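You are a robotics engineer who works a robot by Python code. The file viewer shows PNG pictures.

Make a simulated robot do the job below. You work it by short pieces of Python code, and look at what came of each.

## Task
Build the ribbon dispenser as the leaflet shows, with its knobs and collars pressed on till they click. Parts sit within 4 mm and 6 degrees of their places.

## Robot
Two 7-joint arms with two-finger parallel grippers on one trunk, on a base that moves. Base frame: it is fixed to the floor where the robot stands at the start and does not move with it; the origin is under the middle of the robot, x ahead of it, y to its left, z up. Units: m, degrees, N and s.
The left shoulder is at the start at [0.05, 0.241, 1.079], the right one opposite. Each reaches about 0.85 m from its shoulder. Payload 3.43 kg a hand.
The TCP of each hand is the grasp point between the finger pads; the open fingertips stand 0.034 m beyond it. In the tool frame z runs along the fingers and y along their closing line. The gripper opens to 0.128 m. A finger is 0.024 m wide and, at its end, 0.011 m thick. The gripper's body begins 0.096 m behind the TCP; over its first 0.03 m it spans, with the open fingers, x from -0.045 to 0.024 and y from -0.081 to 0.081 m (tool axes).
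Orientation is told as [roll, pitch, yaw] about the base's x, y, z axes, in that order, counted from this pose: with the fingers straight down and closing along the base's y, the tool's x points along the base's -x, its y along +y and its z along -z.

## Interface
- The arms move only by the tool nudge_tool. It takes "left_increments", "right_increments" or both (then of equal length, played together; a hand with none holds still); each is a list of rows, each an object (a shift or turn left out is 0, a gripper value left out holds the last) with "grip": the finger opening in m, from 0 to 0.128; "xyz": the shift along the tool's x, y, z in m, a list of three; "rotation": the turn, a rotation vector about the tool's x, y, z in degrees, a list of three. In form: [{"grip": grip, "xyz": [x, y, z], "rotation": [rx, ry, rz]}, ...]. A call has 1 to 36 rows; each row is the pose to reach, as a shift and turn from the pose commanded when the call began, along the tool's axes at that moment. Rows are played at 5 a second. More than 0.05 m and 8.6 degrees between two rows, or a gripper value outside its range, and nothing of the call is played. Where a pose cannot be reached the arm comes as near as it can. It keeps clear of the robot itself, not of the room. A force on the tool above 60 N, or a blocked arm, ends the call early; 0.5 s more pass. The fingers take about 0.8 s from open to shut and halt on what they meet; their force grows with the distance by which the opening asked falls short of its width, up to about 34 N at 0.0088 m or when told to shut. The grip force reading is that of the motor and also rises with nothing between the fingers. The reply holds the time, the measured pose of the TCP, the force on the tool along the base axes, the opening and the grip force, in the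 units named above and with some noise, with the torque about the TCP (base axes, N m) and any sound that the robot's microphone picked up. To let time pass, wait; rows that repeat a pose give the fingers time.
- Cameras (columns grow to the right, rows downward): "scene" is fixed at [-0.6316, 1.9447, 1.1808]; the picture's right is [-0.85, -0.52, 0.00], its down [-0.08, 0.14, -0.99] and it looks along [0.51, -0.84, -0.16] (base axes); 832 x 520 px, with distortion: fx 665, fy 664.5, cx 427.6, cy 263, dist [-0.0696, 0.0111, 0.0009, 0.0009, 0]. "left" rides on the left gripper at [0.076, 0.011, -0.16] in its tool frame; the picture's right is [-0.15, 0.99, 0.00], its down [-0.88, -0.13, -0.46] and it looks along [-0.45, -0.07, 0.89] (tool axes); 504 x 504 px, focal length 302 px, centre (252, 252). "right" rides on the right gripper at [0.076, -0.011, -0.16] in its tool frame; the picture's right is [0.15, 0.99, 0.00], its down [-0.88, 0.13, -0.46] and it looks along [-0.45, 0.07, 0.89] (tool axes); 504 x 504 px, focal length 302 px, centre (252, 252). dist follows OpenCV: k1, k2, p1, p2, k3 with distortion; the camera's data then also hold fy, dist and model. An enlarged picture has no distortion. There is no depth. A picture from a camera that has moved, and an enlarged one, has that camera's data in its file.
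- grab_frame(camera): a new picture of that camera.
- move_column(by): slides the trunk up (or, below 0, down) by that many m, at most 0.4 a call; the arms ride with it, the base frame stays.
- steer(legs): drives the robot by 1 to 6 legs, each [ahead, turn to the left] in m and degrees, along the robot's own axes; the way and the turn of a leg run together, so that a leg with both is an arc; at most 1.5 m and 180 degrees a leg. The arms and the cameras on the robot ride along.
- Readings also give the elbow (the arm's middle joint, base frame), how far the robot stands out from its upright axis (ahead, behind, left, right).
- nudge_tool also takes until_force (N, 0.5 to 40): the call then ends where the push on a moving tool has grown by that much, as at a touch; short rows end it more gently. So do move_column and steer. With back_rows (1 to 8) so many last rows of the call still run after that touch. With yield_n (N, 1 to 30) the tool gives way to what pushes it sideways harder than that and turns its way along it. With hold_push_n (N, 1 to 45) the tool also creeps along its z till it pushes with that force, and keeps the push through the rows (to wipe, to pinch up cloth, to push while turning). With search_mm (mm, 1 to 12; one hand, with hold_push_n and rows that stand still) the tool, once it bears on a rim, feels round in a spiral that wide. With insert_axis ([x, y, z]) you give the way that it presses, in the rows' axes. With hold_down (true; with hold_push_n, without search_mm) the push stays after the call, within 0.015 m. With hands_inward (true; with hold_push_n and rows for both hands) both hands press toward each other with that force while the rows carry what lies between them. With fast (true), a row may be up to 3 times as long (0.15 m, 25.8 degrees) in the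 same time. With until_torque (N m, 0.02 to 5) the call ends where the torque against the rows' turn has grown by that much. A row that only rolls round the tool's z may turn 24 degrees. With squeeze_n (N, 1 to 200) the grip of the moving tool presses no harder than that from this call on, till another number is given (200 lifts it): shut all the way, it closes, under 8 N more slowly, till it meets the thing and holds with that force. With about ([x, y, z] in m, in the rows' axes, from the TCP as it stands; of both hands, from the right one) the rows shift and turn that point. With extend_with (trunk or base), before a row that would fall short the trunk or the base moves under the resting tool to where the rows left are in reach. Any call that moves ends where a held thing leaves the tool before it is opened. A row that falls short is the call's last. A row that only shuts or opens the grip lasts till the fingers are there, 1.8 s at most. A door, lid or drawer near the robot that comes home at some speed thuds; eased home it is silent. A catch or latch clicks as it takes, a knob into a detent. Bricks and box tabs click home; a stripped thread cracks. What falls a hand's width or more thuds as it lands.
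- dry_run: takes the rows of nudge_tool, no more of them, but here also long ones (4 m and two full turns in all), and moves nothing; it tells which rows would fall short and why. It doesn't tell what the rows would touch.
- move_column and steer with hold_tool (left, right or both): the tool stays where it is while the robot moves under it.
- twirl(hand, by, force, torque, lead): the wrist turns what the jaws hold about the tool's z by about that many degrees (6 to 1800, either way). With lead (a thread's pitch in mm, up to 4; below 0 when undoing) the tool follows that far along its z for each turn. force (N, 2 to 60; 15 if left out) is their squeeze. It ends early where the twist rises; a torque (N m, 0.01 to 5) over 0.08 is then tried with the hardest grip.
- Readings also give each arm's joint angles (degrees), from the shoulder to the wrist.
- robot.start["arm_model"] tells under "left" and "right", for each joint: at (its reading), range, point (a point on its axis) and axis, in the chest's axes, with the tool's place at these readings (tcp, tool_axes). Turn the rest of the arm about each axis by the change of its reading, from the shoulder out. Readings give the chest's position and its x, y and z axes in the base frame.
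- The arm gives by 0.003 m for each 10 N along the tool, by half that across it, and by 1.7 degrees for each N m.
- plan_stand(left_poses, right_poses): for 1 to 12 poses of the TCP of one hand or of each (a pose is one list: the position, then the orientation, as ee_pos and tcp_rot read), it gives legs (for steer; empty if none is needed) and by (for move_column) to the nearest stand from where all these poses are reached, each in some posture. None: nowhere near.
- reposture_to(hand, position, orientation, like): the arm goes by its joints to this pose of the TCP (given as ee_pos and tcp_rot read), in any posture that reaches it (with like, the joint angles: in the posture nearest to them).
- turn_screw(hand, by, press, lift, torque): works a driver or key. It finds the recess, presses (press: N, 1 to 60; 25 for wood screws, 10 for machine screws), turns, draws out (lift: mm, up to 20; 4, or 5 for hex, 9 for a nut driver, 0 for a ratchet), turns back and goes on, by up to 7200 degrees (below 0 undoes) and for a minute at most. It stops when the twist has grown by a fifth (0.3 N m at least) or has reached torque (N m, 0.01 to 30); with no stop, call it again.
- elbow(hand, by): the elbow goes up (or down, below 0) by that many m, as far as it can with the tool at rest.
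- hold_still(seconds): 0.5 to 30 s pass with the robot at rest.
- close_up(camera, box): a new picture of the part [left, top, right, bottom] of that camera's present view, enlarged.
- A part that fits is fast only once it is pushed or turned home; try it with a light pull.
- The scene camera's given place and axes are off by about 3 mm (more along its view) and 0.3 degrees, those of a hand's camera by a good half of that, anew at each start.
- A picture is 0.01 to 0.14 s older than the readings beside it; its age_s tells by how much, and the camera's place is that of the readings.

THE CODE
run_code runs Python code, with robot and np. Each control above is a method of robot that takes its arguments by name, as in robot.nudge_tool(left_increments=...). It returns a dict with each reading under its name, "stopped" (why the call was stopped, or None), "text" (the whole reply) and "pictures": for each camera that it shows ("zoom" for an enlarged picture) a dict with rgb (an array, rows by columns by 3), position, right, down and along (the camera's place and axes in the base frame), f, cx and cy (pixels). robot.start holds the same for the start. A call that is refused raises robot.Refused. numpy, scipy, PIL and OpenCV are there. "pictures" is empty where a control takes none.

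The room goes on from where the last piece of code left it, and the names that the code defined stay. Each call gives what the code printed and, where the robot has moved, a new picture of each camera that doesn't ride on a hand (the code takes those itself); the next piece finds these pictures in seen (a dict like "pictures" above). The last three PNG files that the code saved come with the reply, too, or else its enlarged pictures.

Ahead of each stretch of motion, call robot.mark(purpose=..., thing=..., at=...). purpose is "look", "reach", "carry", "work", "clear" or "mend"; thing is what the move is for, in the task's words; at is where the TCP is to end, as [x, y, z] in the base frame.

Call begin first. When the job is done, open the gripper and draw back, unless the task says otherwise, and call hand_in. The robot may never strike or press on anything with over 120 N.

Request:
begin()

```text
The code runs in /workdir/runs/start0.
time: 0.0
left_ee_pos: [0.4645, 0.206, 1.0083]
left_tcp_rot: [-0.1, 0.0, -0.1]
left_force: [0.4, -0.5, -0.4]
left_wrist_torque: [-0.02, 0.01, 0.03]
left_finger_gap: 0.1281
left_grasp_force: 0.1
left_joint angles: [101.4, 40.3, -75.5, 93.4, -79.3, 111.0, -123.8]
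left_elbow: [0.291, 0.4281, 1.1335]
right_ee_pos: [0.3479, -0.1358, 0.9573]
right_tcp_rot: [0.0, 0.0, 0.0]
right_force: [0.5, -0.2, -0.1]
right_wrist_torque: [0.04, 0.02, 0.0]
right_finger_gap: 0.1279
right_grasp_force: 0.0
right_joint angles: [84.4, 34.9, -60.1, 120.9, -79.7, 115.2, -92.9]
right_elbow: [0.312, -0.4042, 1.0613]
trunk travel left (down, up): [-0.25, 0.151]
robot x, y, heading: [-0.0, 0.0003, 0.2]
stands out: [0.512, 0.28, 0.496, 0.473]
chest position: [-0.001, -0.0, 1.0789]
chest axes: [[1.0, 0.0, 0.0], [0.0, 1.0, 0.0], [0.0, 0.0, 1.0]]
at 0 s; pictures: scene
```

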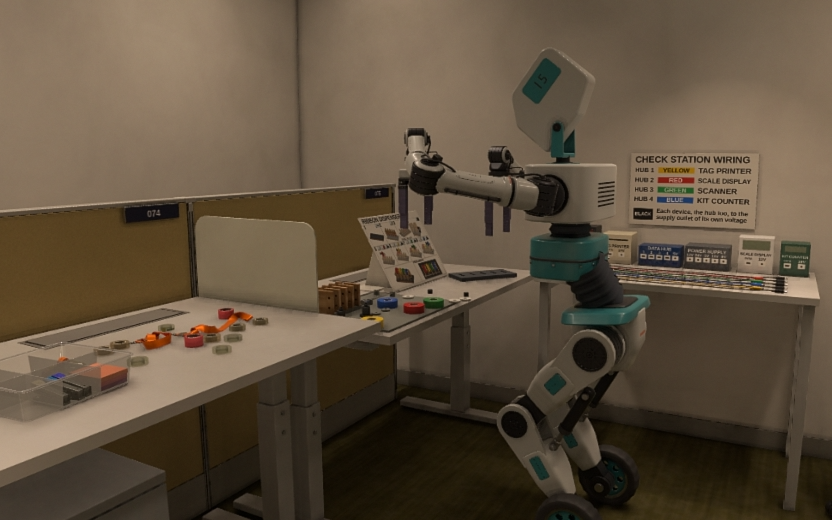

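```python
from PIL import Image
import cv2, json
print(robot.start.keys())
def save(p,name):
    Image.fromarray(p['rgb']).save(name)
r=robot.close_up(camera='scene',box=[300,190,520,345]); z=r['pictures']['zoom']; save(z,'z0.png'); print({k:v for k,v in z.items() if k!='rgb'}, z['rgb'].shape)
L0=robot.grab_frame(camera='left')['pictures']['left']; save(L0,'l0.png')
R0=robot.grab_frame(camera='right')['pictures']['right']; save(R0,'r0.png')
print({k:v for k,v in L0.items() if k!='rgb'})
print({k:v for k,v in R0.items() if k!='rgb'})
print(robot.start['arm_model'])
```

```text
dict_keys(['stopped', 'text', 'time', 'left_ee_pos', 'left_tcp_rot', 'left_force', 'left_wrist_torque', 'left_finger_gap', 'left_grasp_force', 'left_joint angles', 'left_elbow', 'right_ee_pos', 'right_tcp_rot', 'right_force', 'right_wrist_torque', 'right_finger_gap', 'right_grasp_force', 'right_joint angles', 'right_elbow', 'trunk travel left (down, up)', 'robot x, y, heading', 'stands out', 'chest position', 'chest axes', 'pictures', 'arm_model'])
{'position': array([-0.6316,  1.9447,  1.1808]), 'right': array([-0.854 , -0.5202,  0.    ]), 'down': array([-0.0825,  0.1355, -0.9873]), 'along': array([ 0.5137, -0.8432, -0.1586]), 'f': 2214.6, 'cx': 475.1, 'cy': 244.2, 'age_s': 0.056} (518, 832, 3)
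{'position': array([0.3895, 0.217 , 1.1676]), 'right': array([ 1.474e-01,  9.891e-01, -2.000e-04]), 'down': array([ 0.8807, -0.1311,  0.4553]), 'along': array([ 0.4504, -0.0672, -0.8903]), 'f': 301.6, 'cx': 252.0, 'cy': 252.0, 'age_s': 0.035}
{'position': array([ 0.2713, -0.1449,  1.1179]), 'right': array([-1.464e-01,  9.893e-01,  9.000e-04]), 'down': array([0.8809, 0.13  , 0.4551]), 'along': array([ 0.4501,  0.0674, -0.8904]), 'f': 301.6, 'cx': 252.0, 'cy': 252.0, 'age_s': 0.025}
{'left': {'at': [101.39, 40.33, -75.51, 93.42, -79.3, 111.04, -123.8], 'range': [[-66.0, 170.0], [-23.0, 147.0], [-147.0, 147.0], [2.0, 144.0], [-164.0, 164.0], [-115.0, 115.0], [-172.0, 172.0]], 'point': [[0.05, 0.1767, 0.0], [0.05, 0.2411, 0.0], [0.1195, 0.3013, 0.014], [0.2929, 0.427, 0.0541], [0.3584, 0.3647, 0.092], [0.4644, 0.2065, 0.1653], [0.4643, 0.2064, 0.1103]], 'axis': [[0.0, -1.0, 0.0], [-0.1975, 0.0, 0.9803], [-0.7473, -0.6473, -0.1506], [0.35, -0.1907, -0.9171], [-0.5194, 0.7753, -0.3594], [0.831, 0.5563, -0.0009], [0.0005, 0.0009, 1.0]], 'slides': [False, False, False, False, False, False, False], 'tcp': [0.4642, 0.2063, -0.0707], 'tool_axes': [[-1.0, 0.0, 0.0005], [0.0, 1.0, -0.0009], [-0.0005, -0.0009, -1.0]]}, 'right': {'at': [84.38, 34.85, -60.11, 120.91, -79.75, 115.16, -92.86], 'range': [[-66.0, 170.0], [-23.0, 147.0], [-147.0, 147.0], [2.0, 144.0], [-164.0, 164.0], [-115.0, 115.0], [-172.0, 172.0]], 'point': [[0.05, -0.1768, 0.0], [0.05, -0.2412, 0.0], [0.126, -0.2943, -0.0075], [0.314, -0.4041, -0.016], [0.3379, -0.3198, 0.0281], [0.3472, -0.1354, 0.1148], [0.3472, -0.1354, 0.0598]], 'axis': [[0.0, -1.0, 0.0], [-0.0979, 0.0, -0.9952], [0.8167, -0.5715, -0.0804], [-0.1985, -0.409, 0.8907], [0.0454, 0.904, 0.4252], [-0.9987, 0.0501, 0.0002], [-0.0002, 0.0, -1.0]], 'slides':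 [False, False, False, False, False, False, False], 'tcp': [0.3472, -0.1354, -0.1212], 'tool_axes': [[-1.0, 0.0002, 0.0002], [0.0002, 1.0, 0.0], [-0.0002, 0.0, -1.0]]}}
at 0 s; pictures: z0.png, l0.png, r0.png
```

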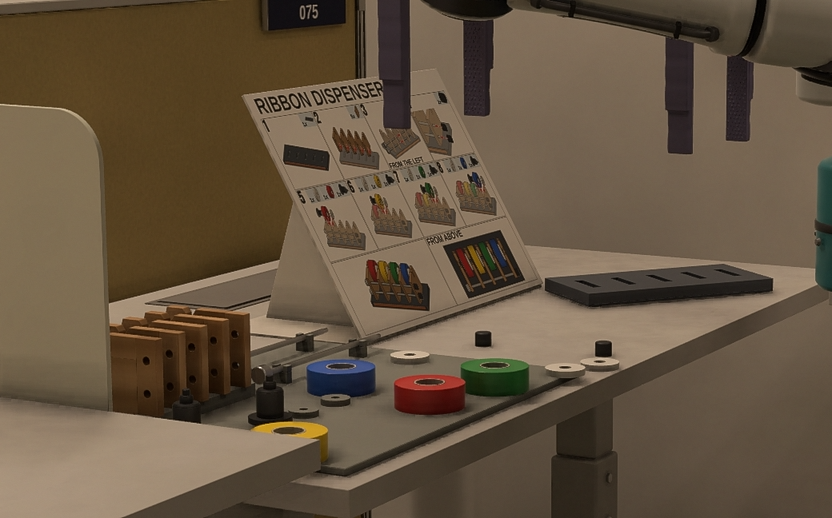

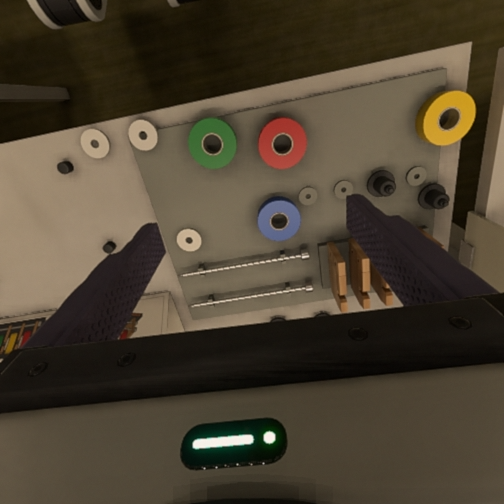

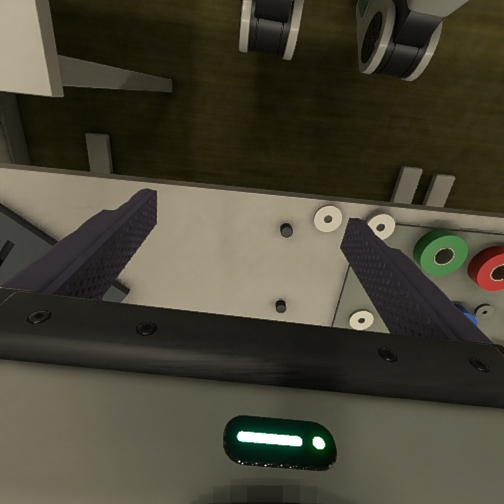

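```python
def zoom(cam,box,name=None):
    z=robot.close_up(camera=cam,box=box)['pictures']['zoom']
    if name: save(z,name)
    return z
z1=zoom('scene',[355,205,450,297],'z1.png'); print(z1['rgb'].shape,z1['f'])
z2=zoom('scene',[362,210,435,255],'z2.png'); print(z2['rgb'].shape,z2['f'])
z3=zoom('scene',[372,250,450,295],'z3.png'); print(z3['rgb'].shape,z3['f'])
```

```text
(518, 832, 3) 3739.8
(518, 832, 3) 7567.9
(518, 832, 3) 7085.0
at 0 s; pictures: z1.png, z2.png, z3.png
```

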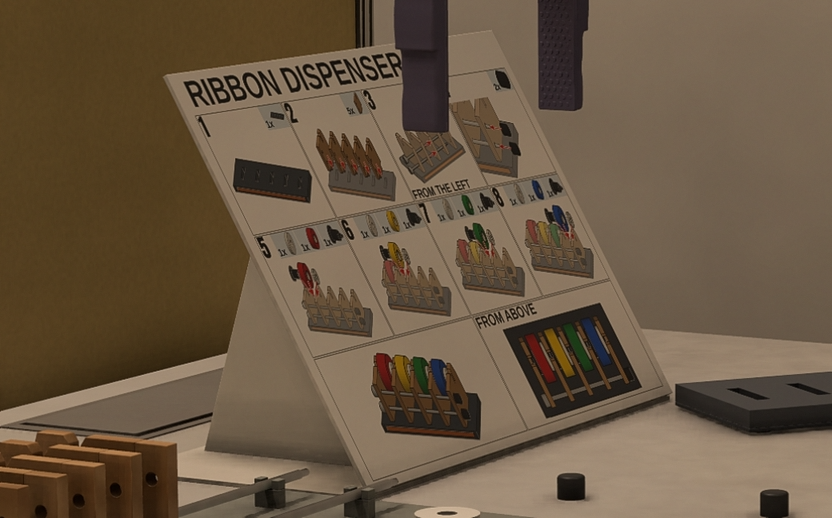

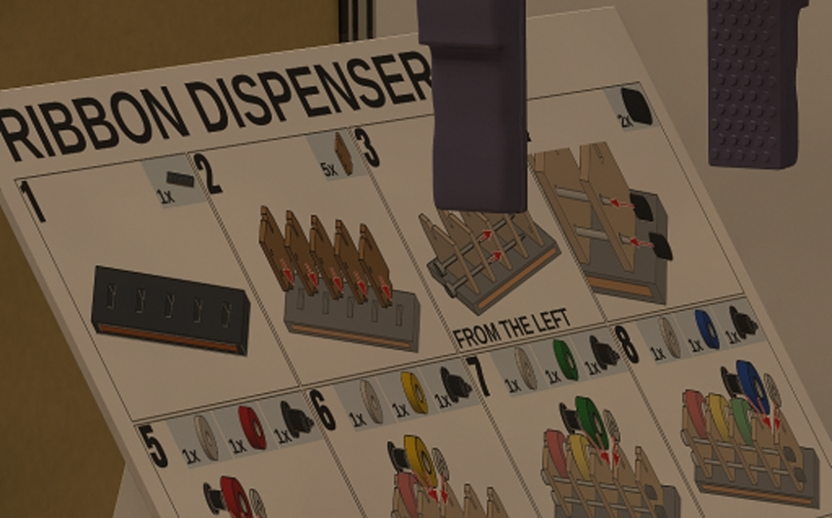

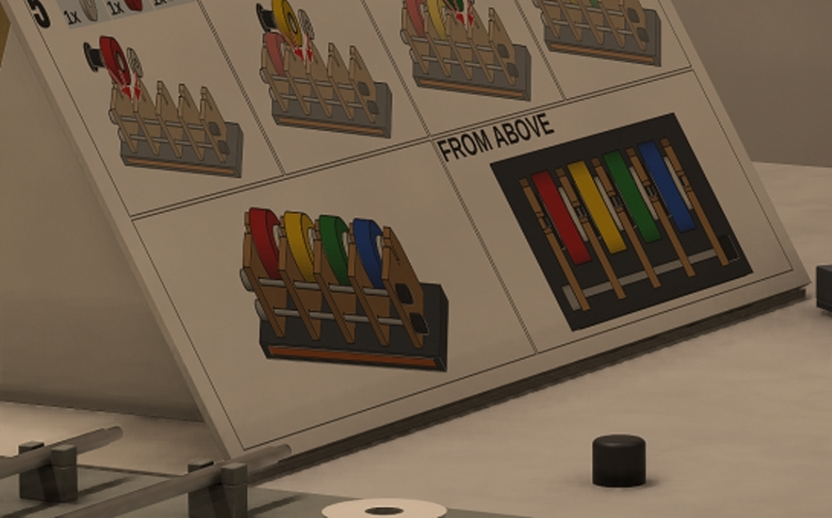

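```python
z4=zoom('scene',[305,265,405,340],'z4.png')
z5=zoom('scene',[430,250,530,310],'z5.png')
z6=zoom('left',[260,80,490,310],'z6.png'); print(z6['rgb'].shape,z6['f'])
```

```text
(504, 504, 3) 661.0
at 0 s; pictures: z4.png, z5.png, z6.png
```

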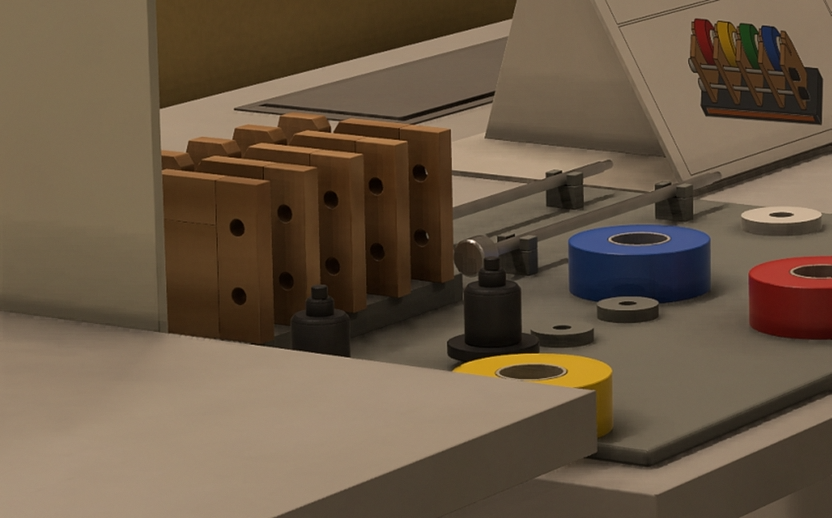

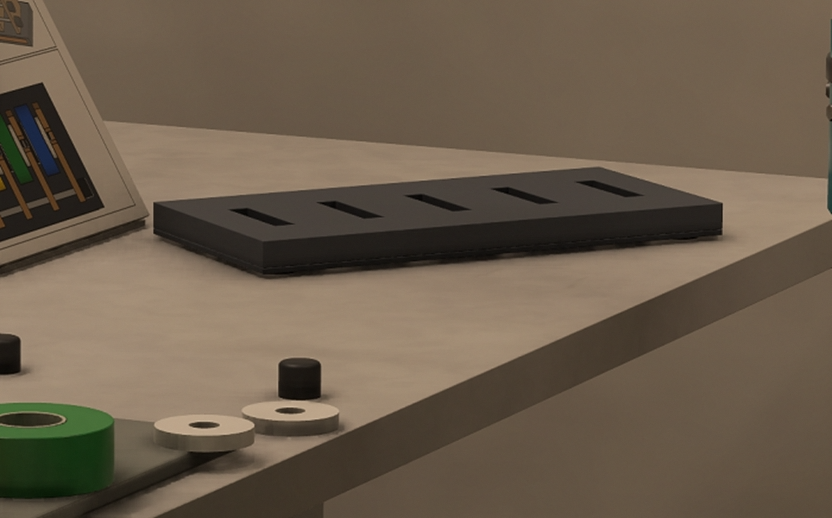

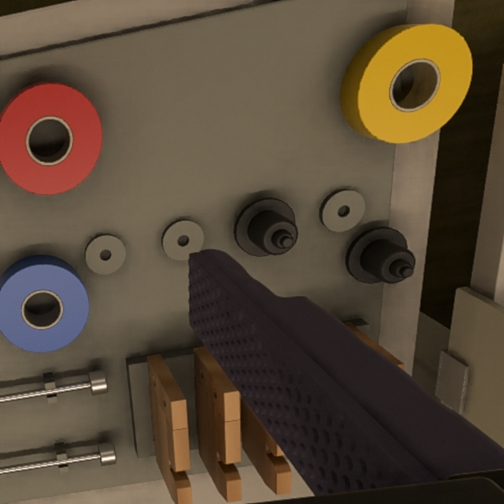

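```python
z7=zoom('left',[160,190,330,360],'z7.png')
z8=zoom('left',[300,210,440,350],'z8.png')
z9=zoom('left',[340,130,460,250],'z9.png')
```

```text
at 0 s; pictures: z7.png, z8.png, z9.png
```

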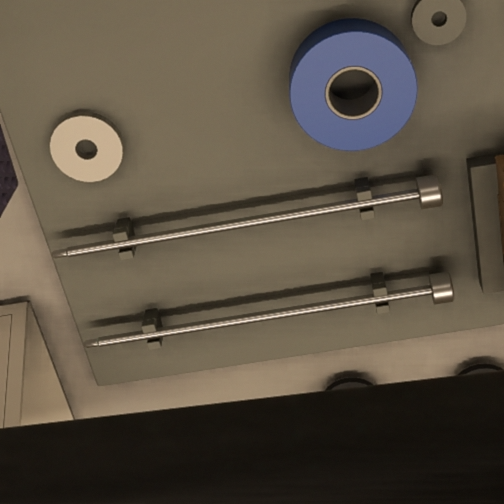

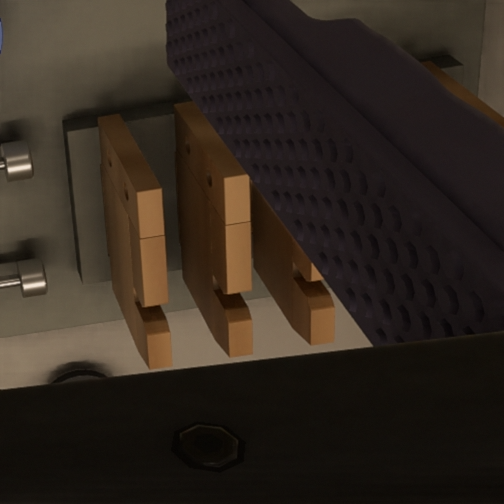

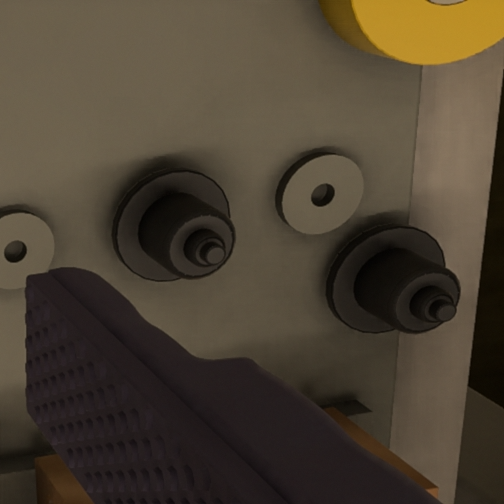

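```python
from scipy.spatial.transform import Rotation as Rot
from scipy.optimize import least_squares
np.set_printoptions(precision=4,suppress=True,linewidth=150)
def ray(p,u,v):
    d=np.array(p['along'])+np.array(p['right'])*(u-p['cx'])/p['f']+np.array(p['down'])*(v-p['cy'])/p['f']
    return np.array(p['position'],float),d/np.linalg.norm(d)
def proj(p,X):
    X=np.asarray(X,float); d=X-np.array(p['position'])
    zz=d@np.array(p['along'])
    return np.stack([p['cx']+p['f']*(d@np.array(p['right']))/zz,p['cy']+p['f']*(d@np.array(p['down']))/zz],-1)
def onz(p,u,v,z):
    o,d=ray(p,u,v); return o+d*(z-o[2])/d[2]
def onplane(p,u,v,P,n):
    o,d=ray(p,u,v); n=np.array(n,float); return o+d*((np.array(P)-o)@n)/(d@n)
def tri(*obs):
    A=np.zeros((3,3));b=np.zeros(3);rs=[]
    for p,u,v in obs:
        o,d=ray(p,u,v);M=np.eye(3)-np.outer(d,d);A+=M;b+=M@o;rs.append((o,M))
    X=np.linalg.solve(A,b)
    return X,[round(float(np.linalg.norm(M@(X-o)))*1000,1) for o,M in rs]
def ortho(p,O,ex,ey,w,h,s):
    # image plane: origin O, cols along ex, rows along ey, s px per m
    U,V=np.meshgrid(np.arange(int(w*s))/s,np.arange(int(h*s))/s)
    X=np.array(O)+U[...,None]*np.array(ex)+V[...,None]*np.array(ey)
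    uv=proj(p,X).astype(np.float32)
    return cv2.remap(p['rgb'],uv[...,0],uv[...,1],cv2.INTER_CUBIC)
z0=z
print('knob1',tri((L0,66,167),(R0,286,229)))
print('knob2',tri((L0,110,246),(R0,281,305)))
print('white1',tri((L0,95,143),(R0,328,218),(z0,600,362)))
print('white2',tri((L0,143,134),(R0,381,226),(z0,565,368)))
print('white3',tri((L0,189,240),(R0,361,320),(z0,410,355)))
print('green',tri((L0,212,144),(R0,444,256),(z0,494,364)))
print('red',tri((L0,283,144),(z0,429,381)))
print('blue',tri((L0,279,221),(z0,340,365)))
print('yellow',tri((L0,449,118),(z0,289,430)))
z10=zoom('left',[0,270,180,380],'z10.png')
z11=zoom('right',[0,170,150,320],'z11.png')
z12=zoom('left',[30,100,230,300],'z12.png')
```

```text
knob1 (array([ 0.437 , -0.0707,  0.7075]), [3.0, 3.0])
knob2 (array([ 0.5723, -0.0519,  0.709 ]), [2.5, 2.5])
white1 (array([ 0.4117, -0.0144,  0.7043]), [3.7, 3.3, 1.5])
white2 (array([0.4099, 0.0616, 0.7126]), [4.0, 3.7, 1.9])
white3 (array([0.5793, 0.0859, 0.7123]), [4.1, 3.3, 2.4])
green (array([0.4349, 0.1576, 0.7316]), [4.0, 3.8, 1.7])
red (array([0.4514, 0.2505, 0.7293]), [0.7, 0.7])
blue (array([0.5638, 0.2331, 0.7287]), [0.5, 0.5])
yellow (array([0.4509, 0.4716, 0.7298]), [1.0, 1.0])
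at 0 s; pictures: z10.png, z11.png, z12.png
```

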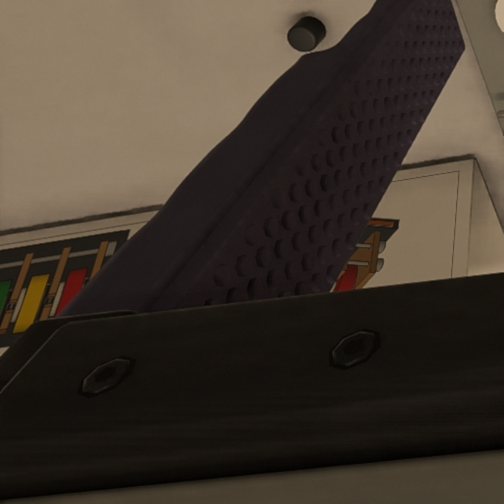

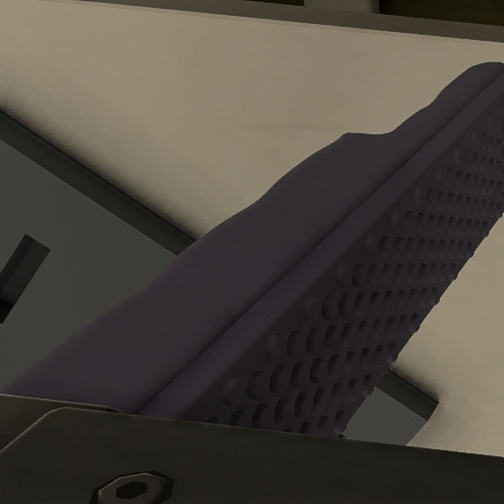

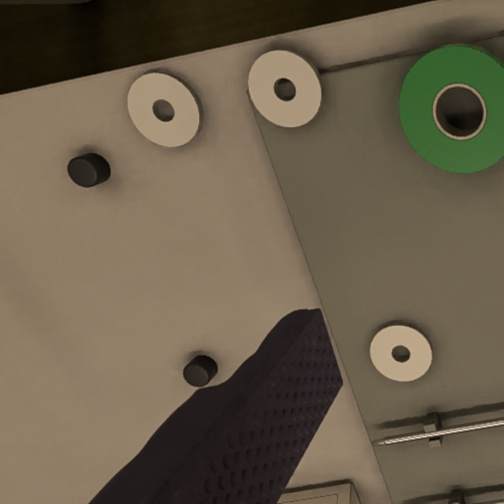

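```python
def lf(p):
    # leaflet corners via z1 rays -> pixel in p
    c=[(164,75),(491,30),(671,397),(369,490)]
    out=[]
    for u,v in c:
        o,d=ray(z1,u,v); out.append(proj(p,o+d*2))
    return np.array(out,np.float32)
print('BL',onz(z1,369,490,0.70),'BR',onz(z1,671,397,0.70))
W,H=1400,1300
acc=np.zeros((H,W,3));cnt=np.zeros((H,W,1))
for box in [[355,205,450,297],[355,210,425,255],[385,205,445,250],[365,235,435,275],[372,255,450,297],[390,235,450,280]]:
  for k in range(2):
    p=zoom('scene',box)
    M=cv2.getPerspectiveTransform(lf(p),np.float32([[0,0],[W,0],[W,H],[0,H]]))
    im=cv2.warpPerspective(p['rgb'],M,(W,H),flags=cv2.INTER_CUBIC).astype(float)
    m=cv2.warpPerspective(np.ones(p['rgb'].shape[:2],np.float32),M,(W,H),flags=cv2.INTER_LINEAR)>0.999
    m=cv2.erode(m.astype(np.uint8),np.ones((9,9)))
    acc+=im*m[...,None];cnt+=m[...,None]
im=np.clip(acc/np.maximum(cnt,1)*1.7,0,255).astype(np.uint8)
Image.fromarray(im).save('leaf.png')
```

```text
BL [0.6872 0.0109 0.7   ] BR [ 0.6883 -0.3804  0.7   ]
at 0 s; pictures: leaf.png
```

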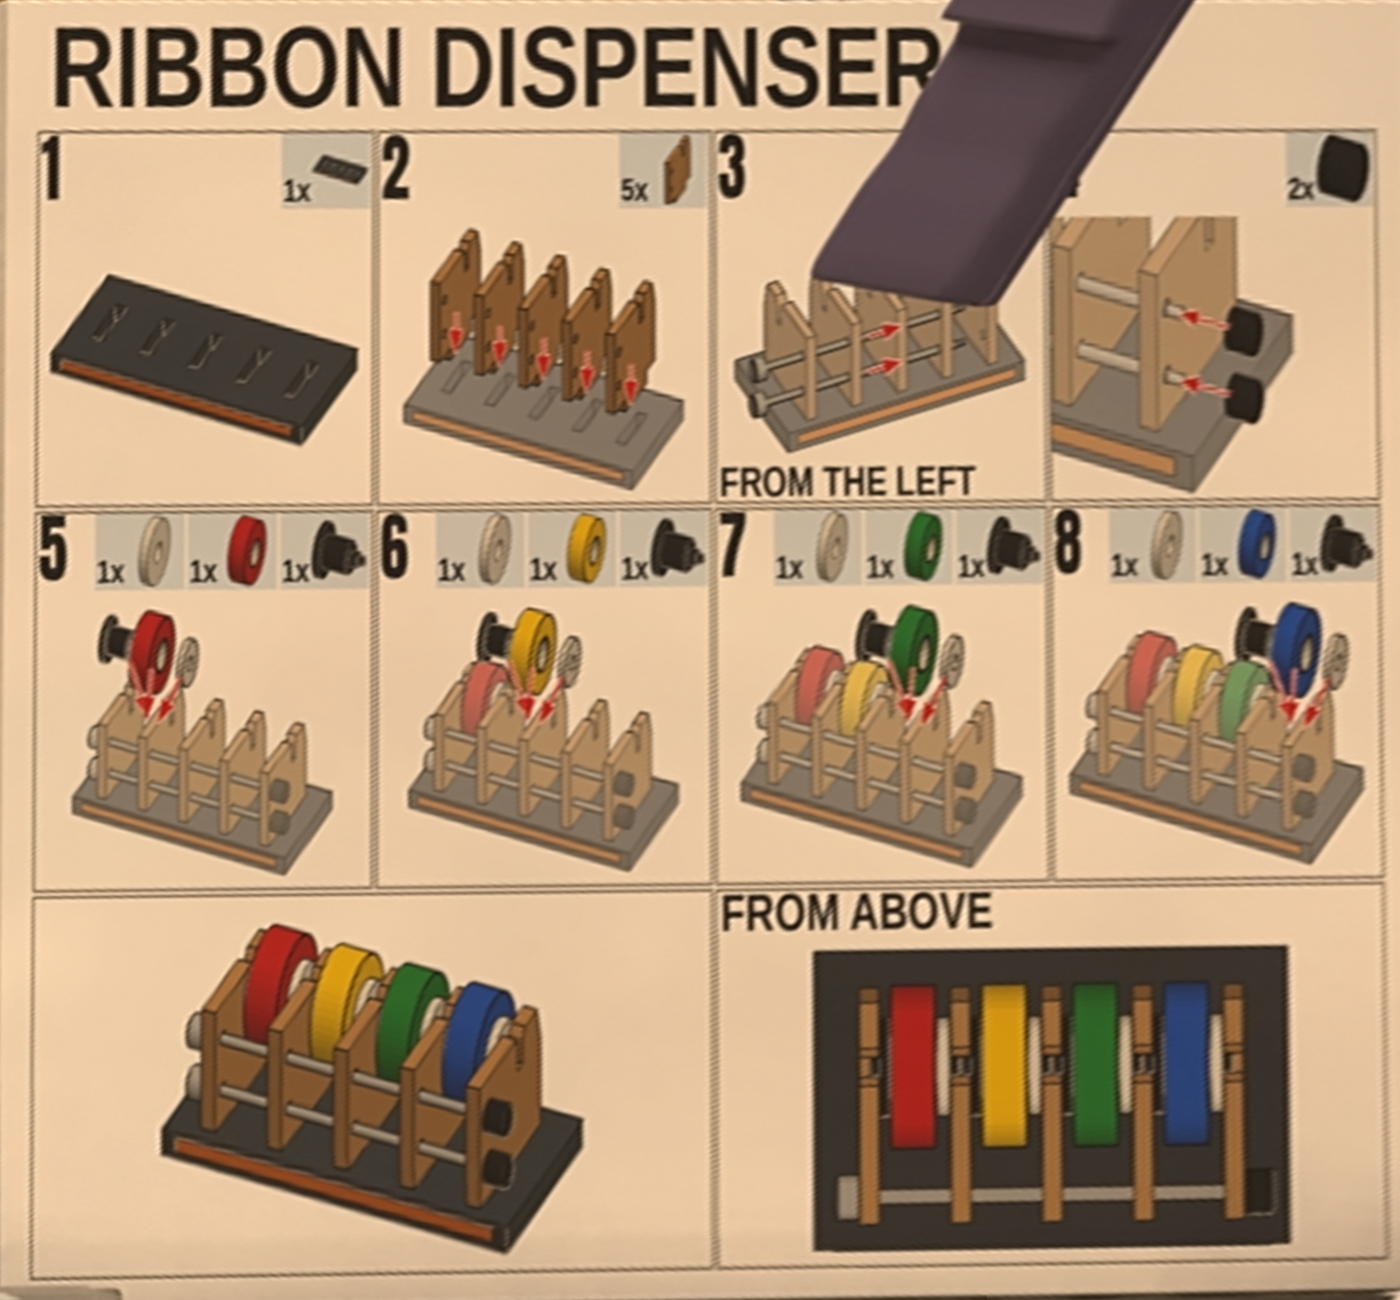

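```python
for zt in (0.715,0.72,0.725):
    print(zt,[onz(z5,u,v,zt) for u,v in [(154,202),(263,241),(722,203),(600,167)]])
print(tri((z5,263,241),(z11,437,404)))
print(tri((z5,154,202),(z11,437,404)))
# ortho of table from left camera
o1=ortho(L0,[0.85,0.6,0.705],[0,-1,0],[-1,0,0],0.9,0.55,1200)
o2=ortho(R0,[0.85,0.3,0.705],[0,-1,0],[-1,0,0],0.9,0.55,1200)
Image.fromarray(np.vstack([o1,o2])).save('o.png')
zz=zoom('scene',[300,225,560,360],'zz.png')
```

```text
0.715 [array([ 0.6708, -0.3555,  0.715 ]), array([ 0.5755, -0.2908,  0.715 ]), array([ 0.4341, -0.4965,  0.715 ]), array([ 0.529 , -0.5608,  0.715 ])]
0.72 [array([ 0.6568, -0.3308,  0.72  ]), array([ 0.5626, -0.2668,  0.72  ]), array([ 0.4226, -0.4703,  0.72  ]), array([ 0.5166, -0.5339,  0.72  ])]
0.725 [array([ 0.6428, -0.3062,  0.725 ]), array([ 0.5496, -0.2428,  0.725 ]), array([ 0.4112, -0.444 ,  0.725 ]), array([ 0.5041, -0.507 ,  0.725 ])]
(array([ 0.5769, -0.2983,  0.7123]), [2.8, 2.8])
(array([ 0.6047, -0.2917,  0.7164]), [29.5, 29.5])
at 0 s; pictures: o.png, zz.png
```

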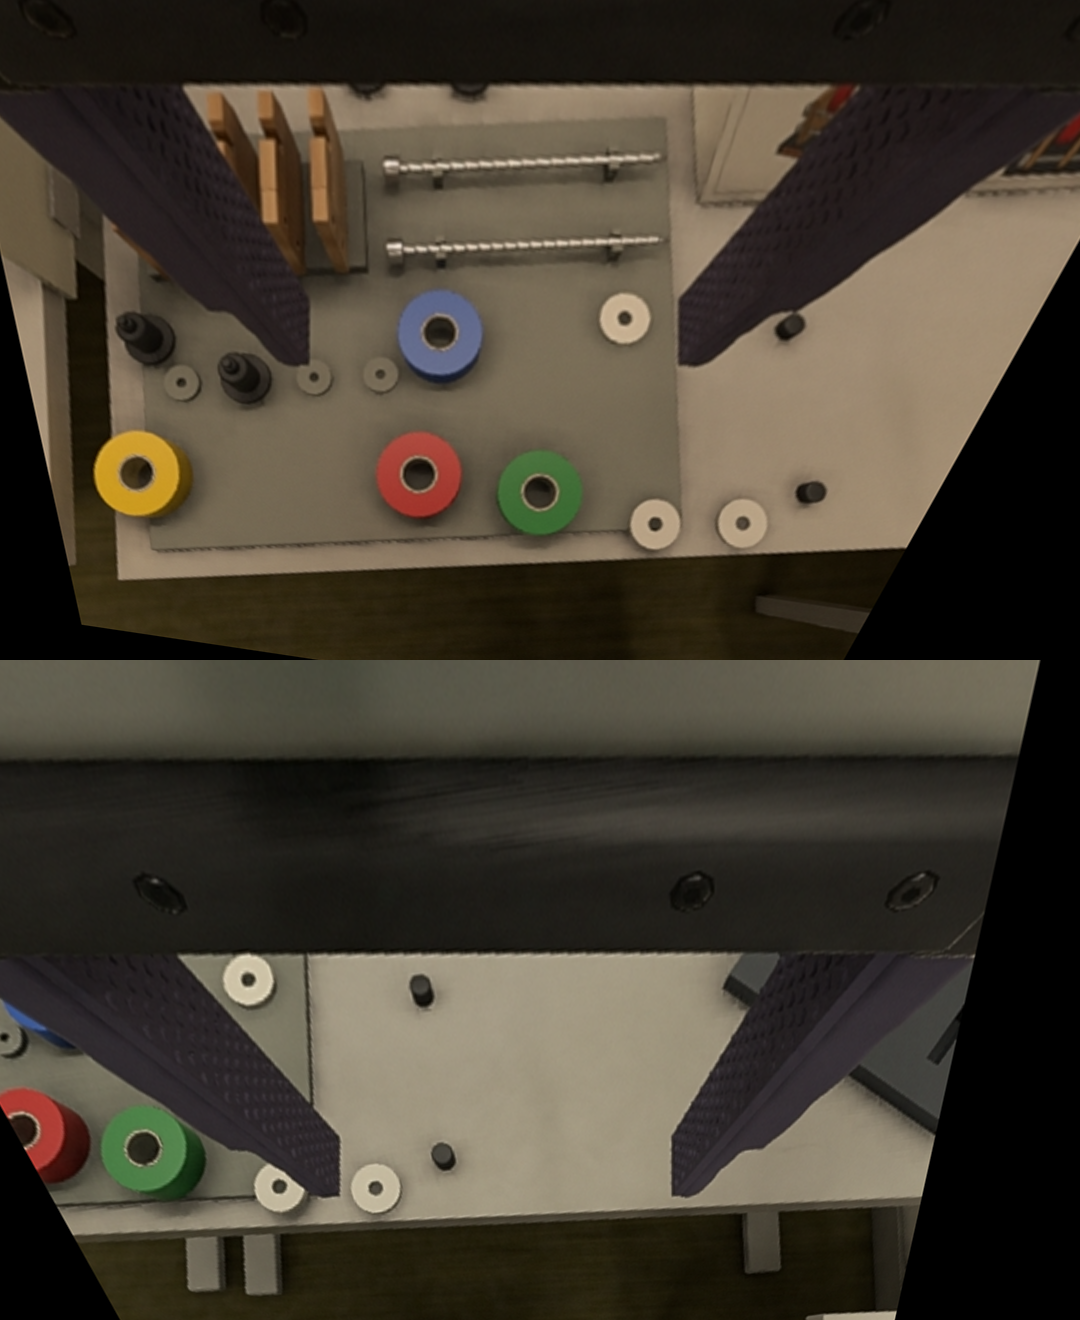

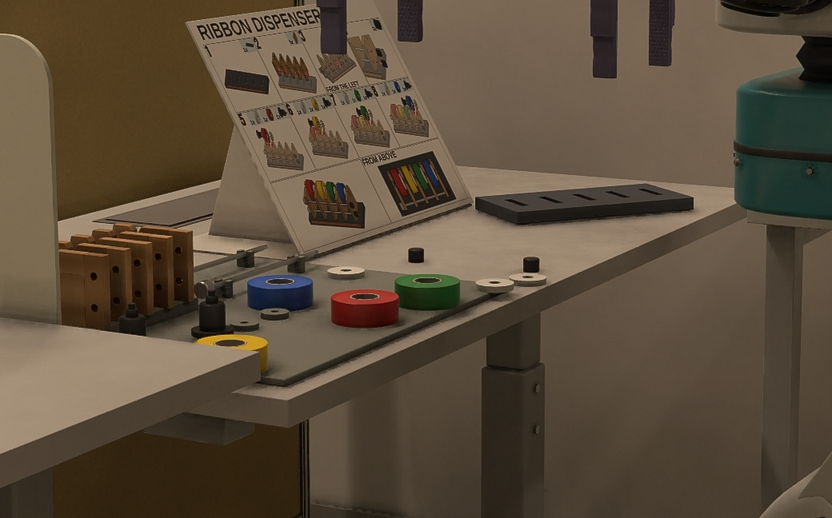

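```python
rs=[robot.grab_frame(camera='left') for i in range(8)]
print(rs[0].keys()); print(rs[0]['text'])
for r in rs: print(r.get('time'), r.get('left_ee_pos'), r.get('left_tcp_rot'), r['pictures']['left']['position'], r['pictures']['left']['along'])
print([m for m in dir(robot) if not m.startswith('_')])
import inspect
for nm in ['nudge_tool','dry_run','steer','mark']:
    try: print(nm, inspect.signature(getattr(robot,nm)))
    except Exception as e: print(nm,e)
# table feet
for u,v in [(410,168),(441,175),(98,134),(172,85),(270,55),(400,75)]:
    print((u,v),onz(R0,u,v,0.03))
zr=zoom('scene',[440,200,720,520],'zr.png')
```

```text
dict_keys(['stopped', 'text', 'taken', 'pictures'])
taken
None None None [0.3895 0.217  1.1676] [ 0.4504 -0.0672 -0.8903]
None None None [0.3895 0.217  1.1676] [ 0.4504 -0.0672 -0.8903]
None None None [0.3895 0.217  1.1676] [ 0.4504 -0.0672 -0.8903]
None None None [0.3895 0.217  1.1676] [ 0.4504 -0.0672 -0.8903]
None None None [0.3895 0.217  1.1676] [ 0.4504 -0.0672 -0.8903]
None None None [0.3895 0.217  1.1676] [ 0.4504 -0.0672 -0.8903]
None None None [0.3895 0.217  1.1676] [ 0.4504 -0.0672 -0.8903]
None None None [0.3895 0.217  1.1676] [ 0.4504 -0.0672 -0.8903]
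['Refused', 'start']
nudge_tool (**given)
dry_run (**given)
steer (**given)
mark (**given)
(410, 168) [0.4083 0.4431 0.03  ]
(441, 175) [0.4156 0.5625 0.03  ]
(98, 134) [ 0.4547 -0.6422  0.03  ]
(172, 85) [ 0.2724 -0.3991  0.03  ]
(270, 55) [ 0.1485 -0.1069  0.03  ]
(400, 75) [0.1409 0.3032 0.03  ]
at 0 s; pictures: zr.png
```

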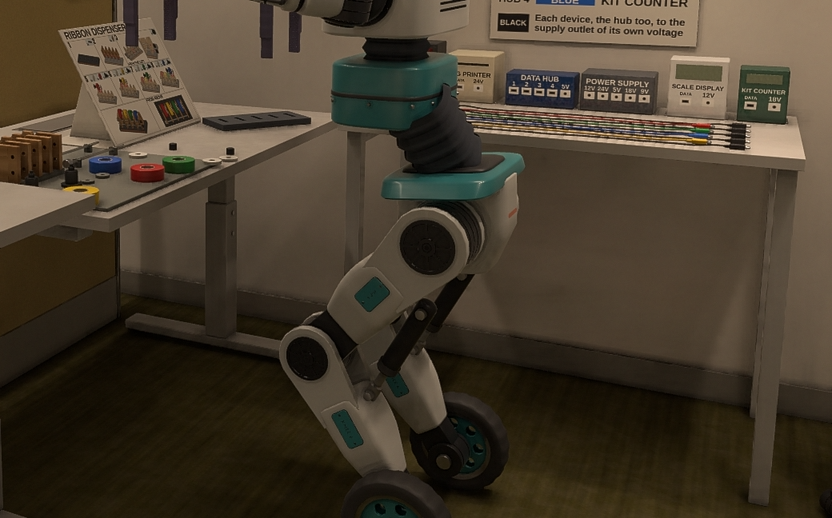

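```python
AM=robot.start['arm_model']
R_0=np.diag([-1.,1,-1])
def Rx(a): return Rot.from_euler('x',a,degrees=True).as_matrix()
def Ry(a): return Rot.from_euler('y',a,degrees=True).as_matrix()
def Rz(a): return Rot.from_euler('z',a,degrees=True).as_matrix()
def rpy2R(r): return Rot.from_euler('xyz',r,degrees=True).as_matrix()@R_0
def R2rpy(R): return Rot.from_matrix(R@R_0.T).as_euler('xyz',degrees=True)
def rv(v): return Rot.from_rotvec(np.asarray(v,float),degrees=True).as_matrix()
def fk(h,q,full=False):
    m=AM[h];R=np.eye(3);t=np.zeros(3);pts=[];axs=[]
    for i in range(7):
        a=np.array(m['axis'][i]);a=a/np.linalg.norm(a);p=np.array(m['point'][i])
        pts.append(R@p+t);axs.append(R@a)
        Ri=Rot.from_rotvec(a*np.radians(q[i]-m['at'][i])).as_matrix()
        t=R@(p-Ri@p)+t;R=R@Ri
    P=R@np.array(m['tcp'])+t;RR=R@np.array(m['tool_axes']).T
    return (P,RR,pts,axs) if full else (P,RR)
def ik(h,P,R,q0,chest,head=0,iters=60,center=0.02):
    # damped least squares, chest frame
    Rc=Rz(head);P=Rc.T@(np.array(P)-chest);R=Rc.T@R
    rg=np.array(AM[h]['range']);q=np.array(q0,float);mid=rg.mean(1);half=(rg[:,1]-rg[:,0])/2
    for it in range(iters):
        p,r,pts,axs=fk(h,q,True)
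        e=np.r_[P-p,0.25*Rot.from_matrix(R@r.T).as_rotvec()]
        J=np.array([np.r_[np.cross(axs[i],p-pts[i]),0.25*axs[i]] for i in range(7)]).T
        x=(q-mid)/half
        w=1/(1+ 30*np.maximum(np.abs(x)-0.8,0)**2/0.04)
        Jw=J*w
        Ji=(w[:,None]*J.T)@np.linalg.inv(Jw@J.T+1e-4*np.eye(6))
        dq=Ji@e+(np.eye(7)-Ji@J)@(-center*x**5)*(it<iters-10)
        n=np.abs(dq).max()
        if n>0.2:dq*=0.2/n
        q=np.clip(q+np.degrees(dq),rg[:,0],rg[:,1])
    p,r=fk(h,q)
    return q,np.linalg.norm(P-p)*1000,np.degrees(np.linalg.norm(Rot.from_matrix(R@r.T).as_rotvec()))
qL0=np.array(robot.start['left_joint angles']);qR0=np.array(robot.start['right_joint angles'])
print('max wrist reach',max(np.linalg.norm(fk('left',np.r_[qL0[:3],a,qL0[4:]],True)[2][5]-np.array([0.05,0.2411,0])) for a in range(2,30)))
def T(yaw,tilt=0):
    # tilt>0: fingers point away from the camera side (forward at yaw 0)
    return Rz(yaw)@Ry(-tilt)@R_0
print(T(0,30)[:,2],T(0,30)[:,0])
for (cx_,cy_,hd) in [(0.12,0,0),(0.15,0,-15),(0.15,-0.02,-22)]:
    ch=np.array([cx_,cy_,1.04]);print('---',ch,hd)
    for nm,h,P,R in [('rack far','left',[0.68,0.46,0.8],T(0)),('rack up','left',[0.68,0.46,0.9],T(0)),('spindle','left',[0.79,0.3,0.75],T(0,20)),('slot5','left',[0.51,-0.29,0.82],T(-25)),('slot5 up','left',[0.51,-0.29,0.9],T(-25)),
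        ('yellow','left',[0.45,0.47,0.735],T(0)),('green','left',[0.435,0.158,0.735],T(0)),('collar','left',[0.41,-0.014,0.735],T(0)),
        ('rod','left',[0.65,0.27,0.75],T(-90)),('rod+','left',[0.65,0.27,0.75],T(90)),('rodend','left',[0.52,-0.1,0.78],T(-115)),
        ('base','right',[0.552,-0.426,0.735],T(55)),('base2','right',[0.52,-0.22,0.735],T(-115))]:
        q,e,a=ik(h,P,R,qL0 if h=='left' else qR0,ch,hd)
        print(nm,np.round(q),round(e,1),round(a,1))
```

```text
max wrist reach 0.6112791968592326
[ 0.5    0.    -0.866] [-0.866  0.    -0.5  ]
--- [0.12 0.   1.04] 0
rack far [  90.   51.  -90.   57.  -90.   89. -172.] 0.4 2.0
rack up [ 100.   49.  -89.   54.  -90.  101. -172.] 0.8 3.3
spindle [  79.   36.  -81.   61. -108.   69. -154.] 0.0 0.0
slot5 [  93.  -23.  -90.   36.  -88.   89. -129.] 179.3 17.3
slot5 up [ 106.  -23.  -90.   32.  -75.   93. -131.] 177.8 18.2
yellow [  39.   95.  -55.  113.  -93.   74. -160.] 0.0 0.0
green [  67.   47.  -81.  132. -107.   94.  -97.] 0.0 0.0
collar [  76.   11.  -91.  116. -105.   93.  -75.] 0.0 0.0
rod [  93.   45. -104.   88.  -90.   77. -172.] 9.8 54.7
rod+ [  71.   42.  -70.   83. -105.   95.  -53.] 0.0 0.0
rodend [  91.   -4.  -95.   84.  -90.   84. -172.] 6.2 34.9
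base [ 107.   72. -123.  101.  -90.   72. -172.] 6.2 34.7
base2 [  61.   51.  -68.  116. -107.   96.   -4.] 0.0 0.0
--- [0.15 0.   1.04] -15
rack far [  63.   85.  -62.   83.  -92.   92. -168.] 0.0 0.0
rack up [ 112.   83.  -98.   80.  -90.  105. -168.] 0.0 0.0
spindle [  51.   64.  -49.   90. -117.   77. -145.] 0.0 0.0
slot5 [  93.  -23.  -90.   51.  -87.   91. -115.] 7.7 0.8
slot5 up [ 104.  -23.  -90.   47.  -76.   94. -117.] 16.3 1.8
yellow [  60.  125.  -90.  124.  -89.   60. -166.] 0.0 0.0
green [  48.   66.  -68.  144. -112.   95.  -86.] 30.4 5.7
collar [  74.   23.  -93.  132. -106.   93.  -56.] 0.0 0.0
rod [ 116.   70. -132.  110.  -90.   71. -172.] 8.5 45.8
rod+ [  51.   71.  -53.  107. -102.   93.  -44.] 0.0 0.0
rodend [  92.   14.  -97.  104.  -90.   83. -172.] 3.2 18.2
base [  94.   52. -109.   94.  -90.   74. -172.] 6.5 36.5
base2 [  69.   33.  -78.  108. -106.   95.   -8.] 0.0 0.0
--- [ 0.15 -0.02  1.04] -22
rack far [  75.   98.  -78.   84.  -87.   87. -172.] 0.0 0.2
rack up [  68.   97.  -53.   81.  -90.  105. -172.] 0.1 0.6
spindle [  40.   81.  -46.   95. -109.   69. -144.] 0.0 0.0
slot5 [  89.   -9.  -86.   69.  -92.   94. -105.] 0.0 0.0
slot5 up [ 103.  -10.  -88.   66.  -79.   95. -107.] 0.0 0.0
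yellow [  71.  137. -100.  121.  -90.   63. -172.] 0.7 3.4
green [  30.   87.  -54.  144. -113.   83.  -88.] 76.1 12.2
collar [  72.   33.  -92.  140. -109.   94.  -51.] 0.0 0.0
rod [  78.   89.  -88.  115.  -97.   80. -172.] 9.0 49.8
rod+ [ 45.  89. -54. 111. -94.  81. -46.] 0.0 0.0
rodend [  94.   26.  -99.  114.  -90.   82. -172.] 2.4 13.2
base [  91.   39. -105.   88.  -90.   76. -172.] 6.6 36.7
base2 [  72.   21.  -81.  100. -106.   95.  -10.] 0.0 0.0
at 0 s; pictures: none, as the robot has not moved
```

```python
_M={}
for h in AM:
    m=AM[h];A=np.array(m['axis'],float);A/=np.linalg.norm(A,axis=1)[:,None]
    K=np.array([[[0,-a[2],a[1]],[a[2],0,-a[0]],[-a[1],a[0],0]] for a in A])
    _M[h]=(A,np.array(m['point'],float),K,K@K,np.array(m['at']),np.array(m['tcp']),np.array(m['tool_axes']).T)
def fk(h,q,full=False):
    A,Pt,K,K2,at,tcp,ta=_M[h];th=np.radians(np.asarray(q)-at)
    Rs=np.eye(3)+np.sin(th)[:,None,None]*K+(1-np.cos(th))[:,None,None]*K2
    R=np.eye(3);t=np.zeros(3);pts=np.zeros((7,3));axs=np.zeros((7,3))
    for i in range(7):
        pts[i]=R@Pt[i]+t;axs[i]=R@A[i]
        t=R@(Pt[i]-Rs[i]@Pt[i])+t;R=R@Rs[i]
    return (R@tcp+t,R@ta,pts,axs) if full else (R@tcp+t,R@ta)
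def logR(R): return cv2.Rodrigues(np.ascontiguousarray(R))[0].ravel()
def ik(h,P,R,q0,chest,head=0,iters=50,center=0.1):
    Rc=Rz(head);P=Rc.T@(np.array(P)-chest);R=Rc.T@R
    rg=np.array(AM[h]['range']);q=np.array(q0,float);mid=rg.mean(1);half=(rg[:,1]-rg[:,0])/2
    for it in range(iters):
        p,r,pts,axs=fk(h,q,True)
        e=np.r_[P-p,0.25*logR(R@r.T)]
        J=np.hstack([np.cross(axs,p-pts),0.25*axs]).T
        x=(q-mid)/half
        Ji=J.T@np.linalg.inv(J@J.T+1e-4*np.eye(6))
        dq=Ji@e+(np.eye(7)-Ji@J)@(-center*x**9)*(it<iters-8)
        n=np.abs(dq).max()
        if n>0.25:dq*=0.25/n
        q=np.clip(q+np.degrees(dq),rg[:,0],rg[:,1])
    p,r=fk(h,q)
    return q,np.linalg.norm(P-p)*1000,np.degrees(np.linalg.norm(logR(R@r.T)))
def margin(h,q):
    rg=np.array(AM[h]['range']);m=np.minimum(q-rg[:,0],rg[:,1]-q);i=m.argmin();return f'j{i+1}:{m[i]:.0f}'
def keyposes(bc,by):
    B=lambda a,b,z:np.r_[bc+Rz(by)[:2,:2]@[a,b],z]
    return [('rack far','left',[0.69,0.46,0.82],T(0)),('rack far t','left',[0.69,0.46,0.87],T(0,15)),('spindle','left',[0.79,0.3,0.77],T(0,0)),('spindle t','left',[0.77,0.3,0.78],T(0,20)),
     ('slot5','left',B(0,-0.096,0.82),T(by)),('slot5up','left',B(0,-0.096,0.9),T(by,15)),
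     ('yellow','left',[0.45,0.47,0.755],T(0)),('green','left',[0.435,0.158,0.755],T(0)),('collar','left',[0.41,-0.014,0.735],T(0)),
     ('rod','left',[0.65,0.29,0.755],T(90,-30)),('rodend','left',B(-0.04,0.125,0.78),T(90+by,-30)),
     ('spool far','left',[0.76,0.3,0.735],T(0,62)),('spool near','left',[0.53,0.39,0.735],T(-30,62)),('spool place','left',B(0.02,-0.08,0.83),T(90+by,28)),
     ('base','right',[0.552,-0.426,0.735],T(-124.5)),('base2','right',B(0,0,0.735),T(90+by)),
     ('knob1','right',[0.425,-0.07,0.73],T(20,30)),('knob2','right',[0.56,-0.05,0.73],T(20,30)),('knobpress','right',B(-0.04,-0.15,0.755),T(90+by,60))]
for (cx_,cy_,hd,cz,bc,by) in [(0.10,-0.02,-22,1.05,(0.52,-0.24),-35),(0.12,-0.02,-18,1.08,(0.52,-0.24),-38)]:
    ch=np.array([cx_,cy_,cz]);print('---',ch,hd)
    for nm,h,P,R in keyposes(np.array(bc),by):
        q,e,a=ik(h,P,R,qL0 if h=='left' else (qR0 if nm!='base' else np.r_[qR0[:6],0]),ch,hd)
        print(nm,np.round(q),round(e,1),round(a,1),margin(h,q))
```

```text
--- [ 0.1  -0.02  1.05] -22
rack far [  86.   86.  -84.   67.  -91.   91. -172.] 0.0 5.1 j7:0
rack far t [  88.   98.  -80.   84.  -93.   84. -172.] 0.0 0.2 j7:0
spindle [  83.   59.  -87.   51.  -91.   86. -166.] 0.0 0.0 j7:6
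spindle t [  79.   79.  -86.   87. -103.   66. -147.] 0.0 0.0 j7:25
slot5 [  93.  -15.  -93.   58.  -86.   89. -120.] 0.0 0.0 j2:8
slot5up [ 103.   -9.  -91.   75.  -91.   86. -108.] 0.0 0.0 j2:14
yellow [  78.  130.  -97.  115.  -90.   72. -172.] 0.0 1.0 j7:0
green [  73.   85.  -90.  144. -105.   82.  -94.] 22.0 3.7 j4:0
collar [  80.   39.  -98.  134. -106.   85.  -62.] 0.0 0.0 j4:10
rod [ 70.  91. -86.  85. -57.  68. -85.] 0.0 0.0 j6:47
rodend [ 76.  40. -82.  94. -77.  71. -54.] 0.0 0.0 j6:44
spool far [  60.   88.  -99.  112. -164.   44.  -67.] 80.7 28.3 j5:0
spool near [  64.  123. -127.  109. -133.  -36. -160.] 0.0 0.0 j7:12
spool place [  91.  -23.  -98.   24. -101.  108.  -43.] 153.9 16.3 j2:0
base [  75.   29.  -79.   68. -103.   89.  -40.] 0.0 0.0 j6:26
base2 [  89.   17. -102.   87.  -91.   77. -172.] 0.1 15.2 j7:0
knob1 [  75.   11. -103.  124. -141.   78. -102.] 0.0 0.0 j4:20
knob2 [  76.    2.  -97.   94. -130.   66. -121.] 0.0 0.0 j2:25
knobpress [  -1.   41.   -0.  111.  -85.   75. -172.] 0.3 71.1 j7:0
--- [ 0.12 -0.02  1.08] -18
rack far [  82.   83.  -85.   70.  -90.   87. -172.] 0.0 2.8 j7:0
rack far t [  85.   95.  -82.   87.  -92.   78. -170.] 0.0 0.0 j7:2
spindle [  80.   55.  -87.   53.  -92.   82. -164.] 0.0 0.0 j7:8
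spindle t [  77.   74.  -87.   88. -105.   63. -144.] 0.0 0.0 j7:28
slot5 [  88.  -21.  -93.   57.  -90.   87. -122.] 0.0 0.0 j2:2
slot5up [ 100.  -14.  -91.   76.  -94.   84. -109.] 0.0 0.0 j2:9
yellow [  72.  124. -100.  116.  -92.   64. -170.] 0.0 0.0 j7:2
green [  69.   77.  -93.  144. -113.   81.  -91.] 14.3 2.3 j4:0
collar [  76.   32. -101.  131. -112.   84.  -61.] 0.0 0.0 j4:13
rod [ 66.  86. -86.  85. -58.  64. -85.] 0.0 0.0 j6:51
rodend [ 73.  33. -83.  89. -78.  70. -59.] 0.0 0.0 j6:45
spool far [  45.   81.  -86.  111. -164.   47.  -68.] 94.9 31.9 j5:0
spool near [  74.  119. -135.  107. -136.  -34. -161.] 0.0 0.0 j7:11
spool place [  86.  -23.  -96.   31. -106.  108.  -40.] 172.4 18.0 j2:0
base [  69.   39.  -77.   78. -105.   86.  -36.] 0.0 0.0 j6:29
base2 [  88.   24. -107.   95.  -94.   72. -172.] 0.0 6.2 j7:0
knob1 [  72.   13. -109.  127. -148.   79.  -95.] 0.0 0.0 j5:16
knob2 [  73.    7. -100.  100. -136.   67. -115.] 0.0 0.0 j5:28
knobpress [ -21.   51.    4.  116.  -78.   57. -172.] 1.2 77.5 j7:0
at 0 s; pictures: none, as the robot has not moved
```

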